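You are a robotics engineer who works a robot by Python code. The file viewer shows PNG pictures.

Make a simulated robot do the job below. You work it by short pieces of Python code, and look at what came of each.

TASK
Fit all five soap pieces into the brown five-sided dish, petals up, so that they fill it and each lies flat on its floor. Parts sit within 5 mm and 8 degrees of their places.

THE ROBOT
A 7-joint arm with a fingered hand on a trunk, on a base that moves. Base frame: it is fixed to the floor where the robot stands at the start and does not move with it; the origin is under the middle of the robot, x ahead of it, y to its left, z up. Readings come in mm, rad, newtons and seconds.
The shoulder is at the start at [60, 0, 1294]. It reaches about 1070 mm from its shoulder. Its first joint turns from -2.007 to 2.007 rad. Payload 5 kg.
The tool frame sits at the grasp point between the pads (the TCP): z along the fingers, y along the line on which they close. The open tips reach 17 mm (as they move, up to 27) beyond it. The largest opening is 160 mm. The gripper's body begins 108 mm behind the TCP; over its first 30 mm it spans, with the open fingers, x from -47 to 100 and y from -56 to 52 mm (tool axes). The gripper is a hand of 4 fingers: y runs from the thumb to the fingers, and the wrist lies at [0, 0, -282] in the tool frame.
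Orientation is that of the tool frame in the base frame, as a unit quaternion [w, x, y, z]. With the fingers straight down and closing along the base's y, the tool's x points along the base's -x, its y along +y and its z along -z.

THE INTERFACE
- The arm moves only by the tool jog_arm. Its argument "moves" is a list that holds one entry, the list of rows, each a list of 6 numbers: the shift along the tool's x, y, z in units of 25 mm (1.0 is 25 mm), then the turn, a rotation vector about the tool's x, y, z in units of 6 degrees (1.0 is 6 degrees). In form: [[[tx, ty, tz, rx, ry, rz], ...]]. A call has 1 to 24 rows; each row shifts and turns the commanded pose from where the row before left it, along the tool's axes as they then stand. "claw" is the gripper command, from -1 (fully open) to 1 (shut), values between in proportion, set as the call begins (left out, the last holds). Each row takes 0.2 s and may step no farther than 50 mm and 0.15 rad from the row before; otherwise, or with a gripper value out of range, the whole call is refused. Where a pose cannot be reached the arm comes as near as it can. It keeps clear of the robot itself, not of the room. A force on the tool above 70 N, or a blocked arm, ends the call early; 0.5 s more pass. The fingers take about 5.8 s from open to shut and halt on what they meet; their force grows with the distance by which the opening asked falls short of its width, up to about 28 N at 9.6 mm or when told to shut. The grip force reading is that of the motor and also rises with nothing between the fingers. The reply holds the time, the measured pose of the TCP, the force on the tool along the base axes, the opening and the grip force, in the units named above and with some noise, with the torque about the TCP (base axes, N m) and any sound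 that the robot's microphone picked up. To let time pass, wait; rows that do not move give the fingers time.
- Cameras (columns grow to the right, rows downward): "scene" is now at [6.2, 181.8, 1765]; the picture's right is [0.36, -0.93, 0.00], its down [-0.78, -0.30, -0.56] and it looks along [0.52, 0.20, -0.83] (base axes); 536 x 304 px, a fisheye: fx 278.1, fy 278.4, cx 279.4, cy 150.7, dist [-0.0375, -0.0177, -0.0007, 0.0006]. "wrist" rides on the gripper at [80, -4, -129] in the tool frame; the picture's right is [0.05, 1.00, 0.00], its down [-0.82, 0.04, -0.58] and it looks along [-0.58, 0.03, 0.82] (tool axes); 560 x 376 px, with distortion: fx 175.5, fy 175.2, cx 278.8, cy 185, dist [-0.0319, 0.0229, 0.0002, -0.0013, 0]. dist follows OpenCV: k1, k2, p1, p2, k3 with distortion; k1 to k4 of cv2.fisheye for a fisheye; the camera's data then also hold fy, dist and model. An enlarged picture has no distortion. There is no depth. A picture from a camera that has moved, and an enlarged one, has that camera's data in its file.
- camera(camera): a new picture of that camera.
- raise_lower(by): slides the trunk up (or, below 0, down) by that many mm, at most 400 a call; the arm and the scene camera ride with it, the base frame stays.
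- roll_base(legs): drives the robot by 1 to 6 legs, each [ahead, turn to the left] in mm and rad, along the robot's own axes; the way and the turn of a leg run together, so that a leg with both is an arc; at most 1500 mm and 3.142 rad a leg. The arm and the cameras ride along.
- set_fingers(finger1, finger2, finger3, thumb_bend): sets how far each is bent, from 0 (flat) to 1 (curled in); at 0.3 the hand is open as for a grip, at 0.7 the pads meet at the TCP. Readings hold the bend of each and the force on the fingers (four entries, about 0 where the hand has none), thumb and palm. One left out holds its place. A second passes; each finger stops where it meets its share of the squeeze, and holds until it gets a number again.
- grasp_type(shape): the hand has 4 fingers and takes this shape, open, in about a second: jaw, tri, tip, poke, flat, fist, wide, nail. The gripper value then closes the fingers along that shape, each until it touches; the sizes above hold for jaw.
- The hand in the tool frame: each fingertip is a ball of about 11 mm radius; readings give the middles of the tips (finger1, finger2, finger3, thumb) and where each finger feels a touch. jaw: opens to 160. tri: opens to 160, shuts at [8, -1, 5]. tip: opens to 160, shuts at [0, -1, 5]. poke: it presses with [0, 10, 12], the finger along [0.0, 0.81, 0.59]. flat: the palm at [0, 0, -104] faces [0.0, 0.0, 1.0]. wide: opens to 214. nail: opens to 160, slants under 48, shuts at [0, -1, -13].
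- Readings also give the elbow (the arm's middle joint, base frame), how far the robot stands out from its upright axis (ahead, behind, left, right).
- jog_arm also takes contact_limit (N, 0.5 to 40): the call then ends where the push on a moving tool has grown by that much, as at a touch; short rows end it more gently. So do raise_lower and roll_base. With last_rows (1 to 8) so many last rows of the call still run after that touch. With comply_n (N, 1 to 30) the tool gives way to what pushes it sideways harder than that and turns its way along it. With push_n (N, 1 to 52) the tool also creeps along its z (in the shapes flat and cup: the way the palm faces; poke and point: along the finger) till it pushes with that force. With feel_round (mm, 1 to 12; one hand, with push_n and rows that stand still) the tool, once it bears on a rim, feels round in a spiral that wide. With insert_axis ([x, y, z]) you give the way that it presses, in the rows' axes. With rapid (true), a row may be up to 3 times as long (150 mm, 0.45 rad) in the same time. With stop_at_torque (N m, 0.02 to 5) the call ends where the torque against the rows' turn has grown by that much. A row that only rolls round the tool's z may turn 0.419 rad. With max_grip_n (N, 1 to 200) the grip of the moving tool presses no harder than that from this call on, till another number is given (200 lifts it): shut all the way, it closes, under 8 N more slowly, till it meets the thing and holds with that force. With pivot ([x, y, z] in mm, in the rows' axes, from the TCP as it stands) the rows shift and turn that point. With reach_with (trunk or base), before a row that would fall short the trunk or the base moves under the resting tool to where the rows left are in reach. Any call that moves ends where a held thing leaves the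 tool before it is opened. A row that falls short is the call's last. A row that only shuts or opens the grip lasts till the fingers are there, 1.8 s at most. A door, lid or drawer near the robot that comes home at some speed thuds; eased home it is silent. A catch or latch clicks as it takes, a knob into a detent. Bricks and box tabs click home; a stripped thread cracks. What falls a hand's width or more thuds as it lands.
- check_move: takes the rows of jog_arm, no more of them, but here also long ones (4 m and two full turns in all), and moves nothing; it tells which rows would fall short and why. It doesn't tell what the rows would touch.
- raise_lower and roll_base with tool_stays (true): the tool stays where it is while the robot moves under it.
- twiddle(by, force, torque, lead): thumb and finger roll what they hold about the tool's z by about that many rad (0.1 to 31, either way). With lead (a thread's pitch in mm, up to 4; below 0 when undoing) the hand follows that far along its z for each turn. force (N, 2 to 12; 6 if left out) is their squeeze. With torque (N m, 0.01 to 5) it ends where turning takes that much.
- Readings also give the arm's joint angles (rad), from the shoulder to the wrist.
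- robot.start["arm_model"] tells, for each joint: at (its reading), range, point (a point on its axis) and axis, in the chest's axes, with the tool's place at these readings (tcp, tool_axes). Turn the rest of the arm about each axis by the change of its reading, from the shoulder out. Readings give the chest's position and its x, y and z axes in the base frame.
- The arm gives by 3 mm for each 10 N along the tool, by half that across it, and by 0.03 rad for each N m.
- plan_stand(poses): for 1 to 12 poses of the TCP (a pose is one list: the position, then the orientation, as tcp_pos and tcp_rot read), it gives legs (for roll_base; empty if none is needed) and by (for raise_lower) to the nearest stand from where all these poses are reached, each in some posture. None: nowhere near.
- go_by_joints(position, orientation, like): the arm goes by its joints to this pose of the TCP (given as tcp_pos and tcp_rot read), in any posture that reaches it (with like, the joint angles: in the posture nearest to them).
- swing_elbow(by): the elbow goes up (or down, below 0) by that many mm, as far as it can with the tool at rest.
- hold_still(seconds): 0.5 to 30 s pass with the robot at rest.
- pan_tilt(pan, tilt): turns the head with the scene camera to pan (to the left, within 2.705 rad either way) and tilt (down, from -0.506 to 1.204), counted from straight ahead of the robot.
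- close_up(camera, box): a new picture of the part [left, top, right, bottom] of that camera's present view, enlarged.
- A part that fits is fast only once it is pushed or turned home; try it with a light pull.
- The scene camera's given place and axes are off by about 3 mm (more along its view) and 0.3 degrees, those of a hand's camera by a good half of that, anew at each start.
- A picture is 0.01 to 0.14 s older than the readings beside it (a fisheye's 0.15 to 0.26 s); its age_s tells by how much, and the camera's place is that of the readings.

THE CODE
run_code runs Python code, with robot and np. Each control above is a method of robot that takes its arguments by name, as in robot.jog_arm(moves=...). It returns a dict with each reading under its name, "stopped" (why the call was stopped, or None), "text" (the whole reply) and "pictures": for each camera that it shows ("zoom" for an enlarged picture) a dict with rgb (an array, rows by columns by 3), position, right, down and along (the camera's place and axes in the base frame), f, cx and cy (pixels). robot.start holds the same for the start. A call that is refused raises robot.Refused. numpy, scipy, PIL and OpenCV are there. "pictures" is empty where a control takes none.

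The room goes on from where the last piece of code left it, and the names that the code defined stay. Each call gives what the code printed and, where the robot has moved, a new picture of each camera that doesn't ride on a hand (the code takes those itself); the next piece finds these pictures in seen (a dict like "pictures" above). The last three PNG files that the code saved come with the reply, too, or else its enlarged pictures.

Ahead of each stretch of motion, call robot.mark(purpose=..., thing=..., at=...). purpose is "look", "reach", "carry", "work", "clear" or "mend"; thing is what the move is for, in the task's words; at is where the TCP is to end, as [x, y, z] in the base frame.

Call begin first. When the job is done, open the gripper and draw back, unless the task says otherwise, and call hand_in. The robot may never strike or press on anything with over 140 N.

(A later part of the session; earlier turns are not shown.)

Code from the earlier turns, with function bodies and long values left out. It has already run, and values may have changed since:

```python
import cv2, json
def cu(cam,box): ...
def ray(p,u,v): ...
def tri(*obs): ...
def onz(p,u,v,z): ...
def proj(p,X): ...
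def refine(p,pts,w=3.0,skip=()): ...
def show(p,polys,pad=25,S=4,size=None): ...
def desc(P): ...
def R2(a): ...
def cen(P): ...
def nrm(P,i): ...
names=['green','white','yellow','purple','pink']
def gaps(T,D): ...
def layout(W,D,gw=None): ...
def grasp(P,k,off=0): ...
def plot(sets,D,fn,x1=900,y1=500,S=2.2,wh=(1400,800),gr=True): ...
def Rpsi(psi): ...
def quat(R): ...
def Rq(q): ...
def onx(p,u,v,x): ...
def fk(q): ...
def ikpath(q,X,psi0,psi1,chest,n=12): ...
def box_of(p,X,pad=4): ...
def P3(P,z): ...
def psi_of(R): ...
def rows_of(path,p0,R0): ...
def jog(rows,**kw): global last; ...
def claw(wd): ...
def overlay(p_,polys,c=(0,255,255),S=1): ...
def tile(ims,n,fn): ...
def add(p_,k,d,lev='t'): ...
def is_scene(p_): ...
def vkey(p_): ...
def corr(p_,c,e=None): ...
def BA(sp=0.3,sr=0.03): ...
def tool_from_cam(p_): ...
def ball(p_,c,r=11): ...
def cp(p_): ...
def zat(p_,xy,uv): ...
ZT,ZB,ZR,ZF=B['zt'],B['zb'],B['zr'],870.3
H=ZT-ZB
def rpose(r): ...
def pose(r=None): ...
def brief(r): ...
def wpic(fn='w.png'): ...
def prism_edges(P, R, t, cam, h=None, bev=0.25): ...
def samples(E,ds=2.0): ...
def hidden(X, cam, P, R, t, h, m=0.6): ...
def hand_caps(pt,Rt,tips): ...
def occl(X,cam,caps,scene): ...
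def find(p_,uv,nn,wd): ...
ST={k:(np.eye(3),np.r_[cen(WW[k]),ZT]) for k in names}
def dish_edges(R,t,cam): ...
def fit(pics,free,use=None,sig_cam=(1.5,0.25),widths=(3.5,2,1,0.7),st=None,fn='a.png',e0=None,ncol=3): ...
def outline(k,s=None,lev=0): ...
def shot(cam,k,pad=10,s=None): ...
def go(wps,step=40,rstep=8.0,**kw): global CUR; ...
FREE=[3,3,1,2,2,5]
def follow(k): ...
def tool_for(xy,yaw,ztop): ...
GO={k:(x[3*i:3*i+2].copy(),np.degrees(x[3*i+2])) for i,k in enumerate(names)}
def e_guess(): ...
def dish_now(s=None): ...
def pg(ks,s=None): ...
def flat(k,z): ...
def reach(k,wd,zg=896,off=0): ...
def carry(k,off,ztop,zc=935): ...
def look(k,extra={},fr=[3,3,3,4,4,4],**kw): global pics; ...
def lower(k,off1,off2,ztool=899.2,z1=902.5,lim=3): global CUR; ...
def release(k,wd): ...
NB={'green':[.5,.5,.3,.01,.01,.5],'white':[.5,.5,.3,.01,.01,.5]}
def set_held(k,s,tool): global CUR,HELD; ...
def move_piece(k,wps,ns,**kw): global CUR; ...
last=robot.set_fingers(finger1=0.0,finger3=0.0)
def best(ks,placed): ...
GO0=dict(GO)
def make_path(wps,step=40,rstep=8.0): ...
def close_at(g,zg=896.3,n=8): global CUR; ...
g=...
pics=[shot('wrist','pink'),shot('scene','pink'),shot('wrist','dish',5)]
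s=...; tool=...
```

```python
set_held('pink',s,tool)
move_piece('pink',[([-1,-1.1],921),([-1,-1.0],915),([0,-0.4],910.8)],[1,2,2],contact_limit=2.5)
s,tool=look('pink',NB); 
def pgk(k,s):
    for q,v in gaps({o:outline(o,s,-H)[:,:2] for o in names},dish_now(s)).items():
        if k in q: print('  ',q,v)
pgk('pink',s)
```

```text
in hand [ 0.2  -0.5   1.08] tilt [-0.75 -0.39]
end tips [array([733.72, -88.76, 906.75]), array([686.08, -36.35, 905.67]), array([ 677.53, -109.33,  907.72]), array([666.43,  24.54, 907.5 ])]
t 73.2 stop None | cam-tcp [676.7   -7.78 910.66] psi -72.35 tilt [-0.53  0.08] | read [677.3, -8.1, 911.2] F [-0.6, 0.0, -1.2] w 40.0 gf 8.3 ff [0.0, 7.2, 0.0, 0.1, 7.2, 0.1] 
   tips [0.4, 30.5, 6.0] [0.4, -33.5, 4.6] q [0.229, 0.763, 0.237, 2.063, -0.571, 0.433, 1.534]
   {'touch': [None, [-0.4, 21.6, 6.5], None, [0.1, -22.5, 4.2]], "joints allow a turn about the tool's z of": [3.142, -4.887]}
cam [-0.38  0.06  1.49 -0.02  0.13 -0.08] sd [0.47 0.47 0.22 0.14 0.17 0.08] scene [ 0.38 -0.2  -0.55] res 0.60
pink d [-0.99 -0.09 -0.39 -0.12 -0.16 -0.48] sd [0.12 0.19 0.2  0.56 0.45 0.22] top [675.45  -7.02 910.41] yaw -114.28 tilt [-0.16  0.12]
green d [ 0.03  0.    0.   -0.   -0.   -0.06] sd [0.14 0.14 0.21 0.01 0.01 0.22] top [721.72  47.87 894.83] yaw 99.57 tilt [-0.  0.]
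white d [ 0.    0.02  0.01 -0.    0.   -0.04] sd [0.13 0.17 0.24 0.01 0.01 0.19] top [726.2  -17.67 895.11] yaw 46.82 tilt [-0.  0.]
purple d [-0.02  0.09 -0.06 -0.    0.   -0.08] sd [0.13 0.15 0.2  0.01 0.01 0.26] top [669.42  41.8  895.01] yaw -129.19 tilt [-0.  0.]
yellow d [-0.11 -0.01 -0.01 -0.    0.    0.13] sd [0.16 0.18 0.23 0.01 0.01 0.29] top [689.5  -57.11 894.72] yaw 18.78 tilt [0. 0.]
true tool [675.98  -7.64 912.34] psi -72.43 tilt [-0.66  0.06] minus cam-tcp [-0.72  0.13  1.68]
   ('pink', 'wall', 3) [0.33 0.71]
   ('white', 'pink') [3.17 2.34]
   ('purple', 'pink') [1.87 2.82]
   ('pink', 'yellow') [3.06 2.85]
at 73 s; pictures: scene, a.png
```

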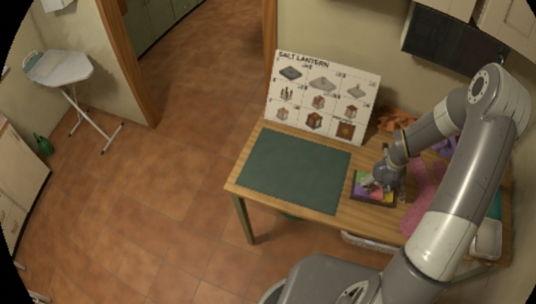

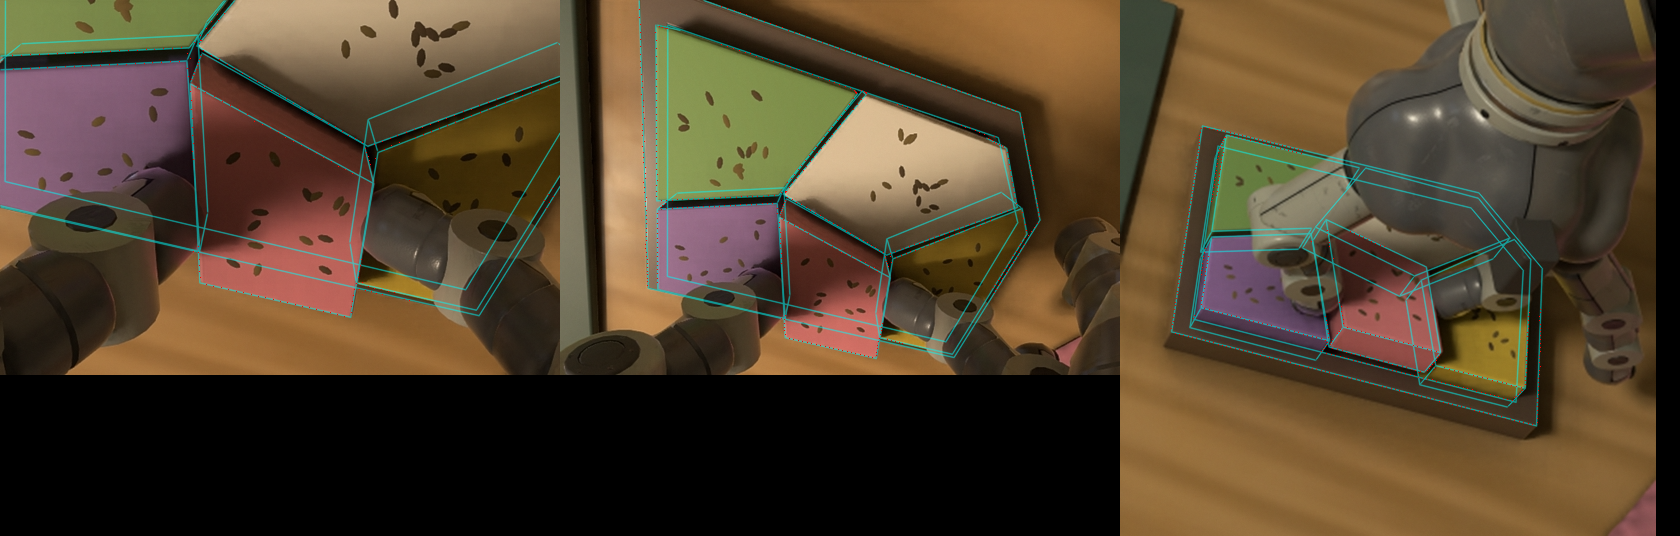

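```python
set_held('pink',s,tool)
move_piece('pink',[([0.7,-0.2],910.3)],[1])
s,tool=look('pink',NB); pgk('pink',s)
```

```text
in hand [-0.3  -0.75  1.93] tilt [-0.73 -0.43]
end tips [array([735.19, -88.49, 907.04]), array([687.42, -36.21, 905.99]), array([ 679.05, -109.21,  907.98]), array([667.62,  24.64, 907.87])]
t 73.8 stop None | cam-tcp [680.19  -7.87 910.82] psi -71.81 tilt [-0.47  0.  ] | read [680.0, -8.3, 911.5] F [0.0, 0.1, -0.8] w 40.0 gf 8.2 ff [0.0, 7.4, 0.0, 0.0, 7.4, 0.0] 
   tips [0.4, 30.5, 6.0] [0.4, -33.5, 4.6] q [0.23, 0.766, 0.239, 2.056, -0.574, 0.438, 1.524]
   {'touch': [None, [-0.4, 22.5, 5.7], None, [0.3, -22.5, 4.0]], "joints allow a turn about the tool's z of": [3.142, -4.887]}
cam [-2.07 -0.04  1.09 -0.08  0.1  -0.15] sd [0.46 0.46 0.23 0.14 0.17 0.09] scene [ 0.38 -0.21 -0.42] res 0.61
pink d [ 0.02 -0.44 -0.25 -0.32  0.1  -0.22] sd [0.12 0.17 0.2  0.57 0.44 0.21] top [677.16  -7.17 910.05] yaw -114.02 tilt [0.1  0.32]
green d [ 0.04  0.03 -0.01 -0.   -0.   -0.  ] sd [0.14 0.14 0.21 0.01 0.01 0.23] top [721.76  47.9  894.82] yaw 99.57 tilt [-0.  0.]
white d [ 0.15 -0.03 -0.01 -0.    0.   -0.05] sd [0.14 0.18 0.25 0.01 0.01 0.2 ] top [726.35 -17.7  895.11] yaw 46.77 tilt [-0.  0.]
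purple d [ 0.02  0.07  0.   -0.    0.    0.03] sd [0.13 0.14 0.2  0.01 0.01 0.26] top [669.44  41.87 895.02] yaw -129.16 tilt [-0.  0.]
yellow d [-0.06  0.05  0.05 -0.    0.    0.1 ] sd [0.16 0.18 0.22 0.01 0.01 0.28] top [689.44 -57.06 894.77] yaw 18.88 tilt [0. 0.]
true tool [677.81  -7.89 912.08] psi -71.96 tilt [-0.57 -0.08] minus cam-tcp [-2.38 -0.02  1.26]
   ('pink', 'wall', 3) [2.05 2.22]
   ('white', 'pink') [1.9 0.8]
   ('purple', 'pink') [2.74 3.47]
   ('pink', 'yellow') [2.21 2.13]
at 74 s; pictures: scene, a.png
```

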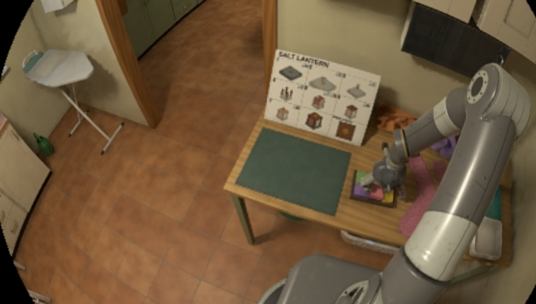

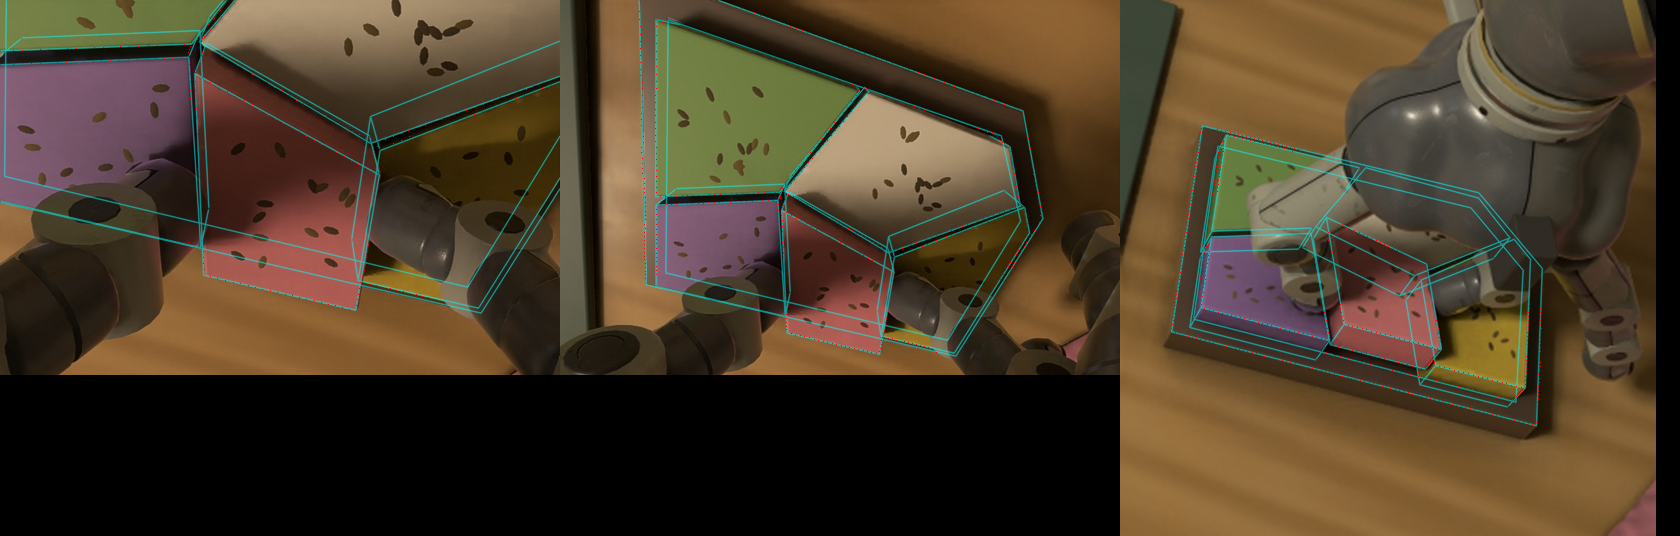

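```python
set_held('pink',s,tool); release('pink',51)
s,tool=look('pink',NB); pgk('pink',s)
```

```text
in hand [-0.38 -0.88  2.04] tilt [-0.37 -0.37]
t 74.9 stop None | cam-tcp [680.24  -7.82 910.99] psi -71.79 tilt [-0.45 -0.01] | read [680.1, -8.3, 911.7] F [0.2, 0.4, 0.3] w 49.8 gf 0.1 ff [0.0, 0.3, 0.0, 0.0, 0.0, 0.0] 
   tips [-0.4, 34.6, 6.0] [0.0, -37.8, 4.0] q [0.23, 0.766, 0.239, 2.056, -0.574, 0.438, 1.524]
   {'mean force': [-0.18, 0.06, 0.22], 'touch': [None, [5.8, 33.4, 19.4], None, None], "joints allow a turn about the tool's z of": [3.142, -4.887]}
cam [-2.14 -0.37  1.04  0.03  0.05 -0.13] sd [0.4  0.44 0.23 0.13 0.14 0.08] scene [ 0.45 -0.15 -0.62] res 0.59
pink d [-0.23 -0.89  0.29 -0.08 -0.53  0.06] sd [0.13 0.15 0.26 0.7  0.53 0.23] top [676.93  -8.06 895.11] yaw -113.97 tilt [-0.53  0.08]
green d [-0.01 -0.04  0.01 -0.   -0.   -0.07] sd [0.14 0.14 0.21 0.01 0.01 0.23] top [721.75  47.86 894.83] yaw 99.50 tilt [-0.  0.]
white d [-0.06  0.05 -0.    0.    0.    0.3 ] sd [0.12 0.16 0.23 0.01 0.01 0.19] top [726.29 -17.65 895.1 ] yaw 47.07 tilt [-0.  0.]
purple d [ 0.07 -0.19 -0.07 -0.   -0.   -0.04] sd [0.12 0.13 0.19 0.01 0.01 0.23] top [669.51  41.68 894.95] yaw -129.20 tilt [-0.  0.]
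yellow d [ 0.04  0.24  0.04 -0.    0.   -0.19] sd [0.14 0.16 0.2  0.01 0.01 0.25] top [689.48 -56.82 894.81] yaw 18.69 tilt [0. 0.]
true tool [677.92  -7.95 912.08] psi -71.93 tilt [-0.5   0.02] minus cam-tcp [-2.31 -0.13  1.09]
   ('pink', 'wall', 3) [2.03 2.15]
   ('white', 'pink') [1.51 0.63]
   ('purple', 'pink') [3.33 3.97]
   ('pink', 'yellow') [1.11 1.22]
at 75 s; pictures: scene, a.png
```

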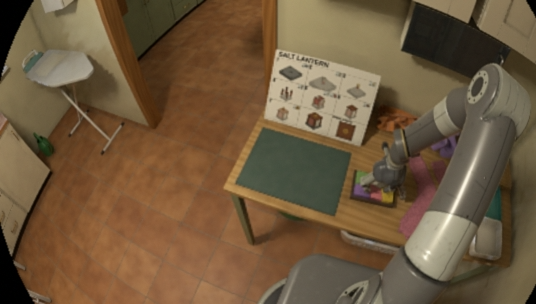

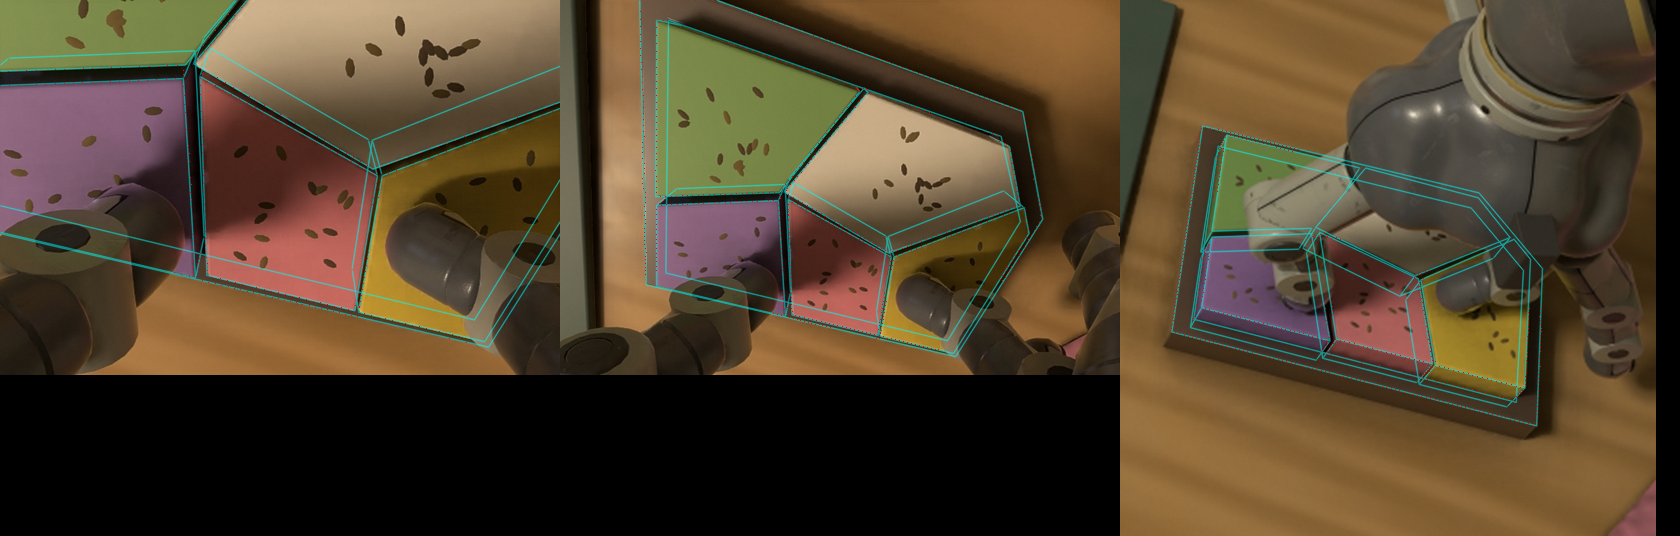

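```python
for o in s: ST[o]=s[o]
CUR=tool; c=CUR[0]; ps=psi_of(CUR[1])
robot.mark(purpose='clear',thing='brown five-sided dish',at=[620,-90,1050])
go([(c[0],c[1],935,ps),(620,-90,1050,ps)],step=[12,22],claw=-1)
pics=[shot('wrist','dish',10),shot('scene','dish')]
s,tool=fit(pics,{**{k:[2,2,2,3,3,3] for k in names},'dish':[1,1,.01,.01,.01,1]},e0=e_guess(),widths=(1.5,1,.7),fn=None)
for k in names: print(k,'off',s[k][1][:2]-GO0[k][0],'deg %.1f'%(np.degrees(np.arctan2(s[k][0][1,0],s[k][0][0,0]))-GO0[k][1]))
tile([cv2.resize(p_['rgb'],None,fx=1.5,fy=1.5,interpolation=cv2.INTER_CUBIC) for p_ in pics],2,'a.png')
```

```text
t 77.2 stop None | cam-tcp [ 621.42  -90.98 1047.79] psi -71.90 tilt [-0.22 -0.  ] | read [622.2, -91.7, 1048.3] F [0.0, -0.2, 0.3] w 159.1 gf 0.0 ff [0.0, 0.0, 0.0, 0.0, 0.0, 0.0] 
   tips [-0.2, 90.4, 6.4] [0.4, -92.3, 4.2] q [0.613, 0.38, 0.428, 2.239, -0.459, 0.668, 1.114]
   {"joints allow a turn about the tool's z of": [4.014, -4.538]}
cam [-0.59  0.84  0.21 -0.01  0.15  0.12] sd [0.97 0.86 0.34 0.15 0.18 0.11] scene [ 0.01 -0.31 -0.46] res 0.55
green d [ 0.17  0.27 -0.1  -0.71  0.02  0.14] sd [0.53 0.5  0.38 0.74 0.56 0.27] top [721.92  48.13 894.74] yaw 99.64 tilt [0.02 0.71]
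white d [-0.03  0.08  0.23 -0.14  0.6   0.21] sd [0.51 0.5  0.37 0.82 0.72 0.28] top [726.26 -17.57 895.33] yaw 47.28 tilt [0.6  0.14]
yellow d [ 0.18  0.17  1.16 -0.18 -1.96  0.11] sd [0.51 0.5  0.61 1.43 1.15 0.27] top [689.66 -56.65 895.97] yaw 18.81 tilt [-1.96  0.18]
purple d [ 0.15  0.08  0.18 -0.77 -0.41 -0.15] sd [0.52 0.5  0.28 0.49 0.55 0.25] top [669.66  41.77 895.13] yaw -129.35 tilt [-0.41  0.77]
pink d [ 0.14  0.14 -0.32  0.24  0.25  0.01] sd [0.51 0.51 0.49 0.92 0.97 0.24] top [677.07  -7.92 894.79] yaw -113.96 tilt [-0.27 -0.16]
dish d [ 0.09  0.07  0.   -0.    0.    0.05] sd [0.51 0.5  0.01 0.01 0.01 0.08] top [698.7   -0.67 882.07] yaw 0.05 tilt [0. 0.]
true tool [ 620.56  -90.31 1048.19] psi -71.78 tilt [-0.37 -0.01] minus cam-tcp [-0.86  0.67  0.41]
green off [0.88 1.07] deg -0.1
white off [0.35 0.6 ] deg -1.1
yellow off [ 0.24 -0.33] deg 0.2
purple off [-1.02  0.83] deg -0.1
pink off [ 0.7  -0.59] deg -0.3
at 77 s; pictures: scene, a.png
```

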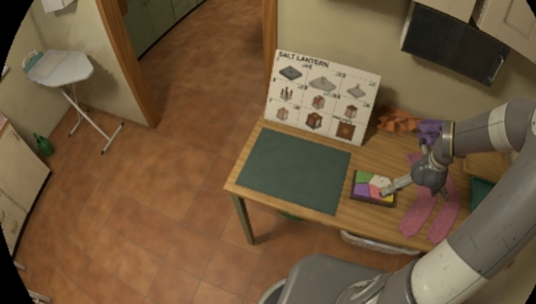

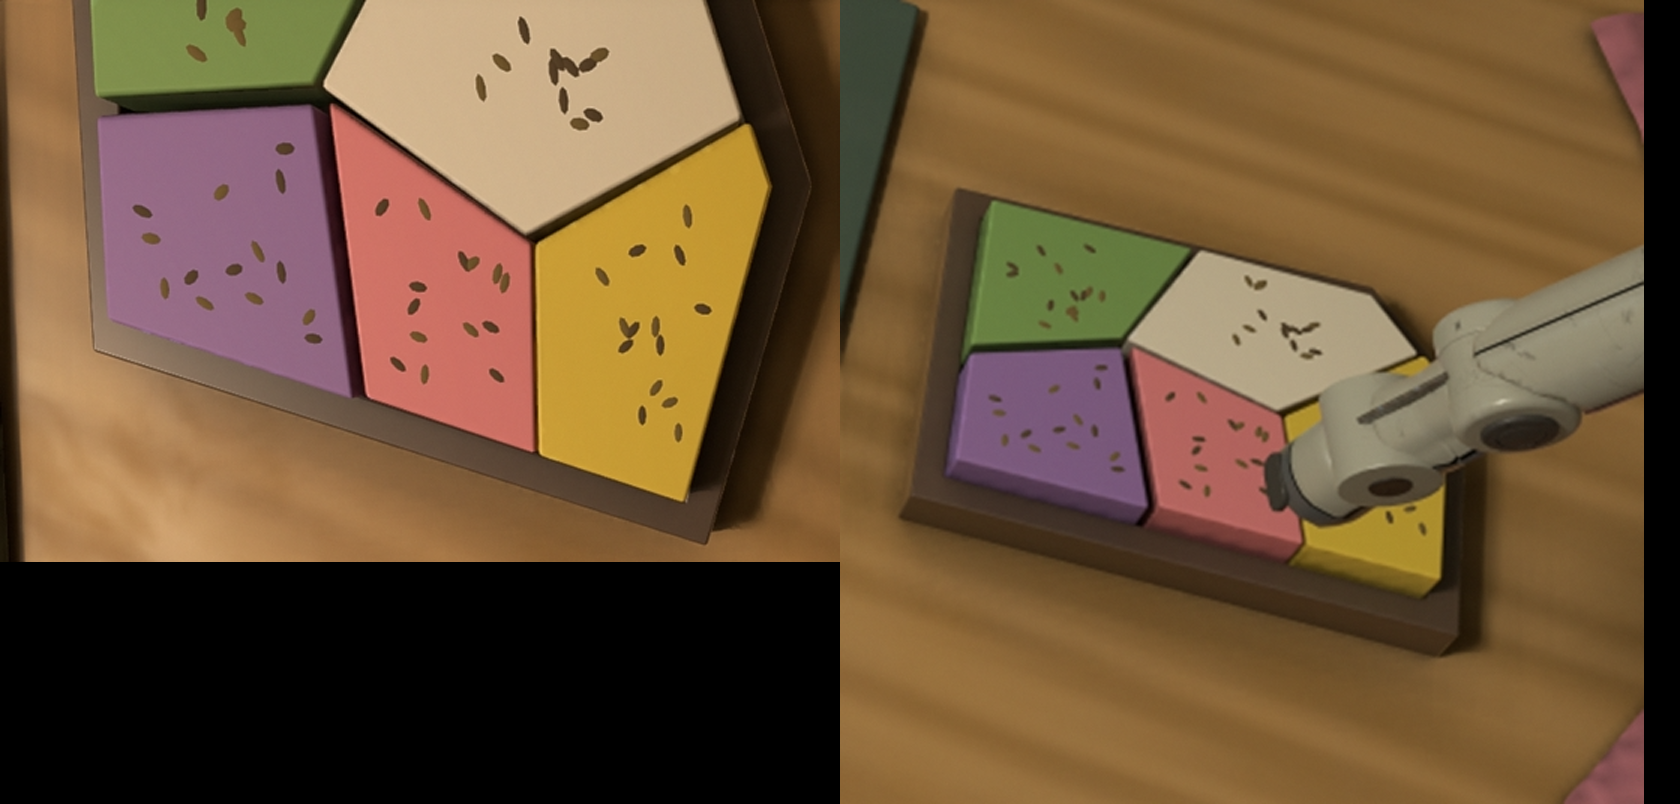

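Request:
hand_in()

```text
Handed in.
```

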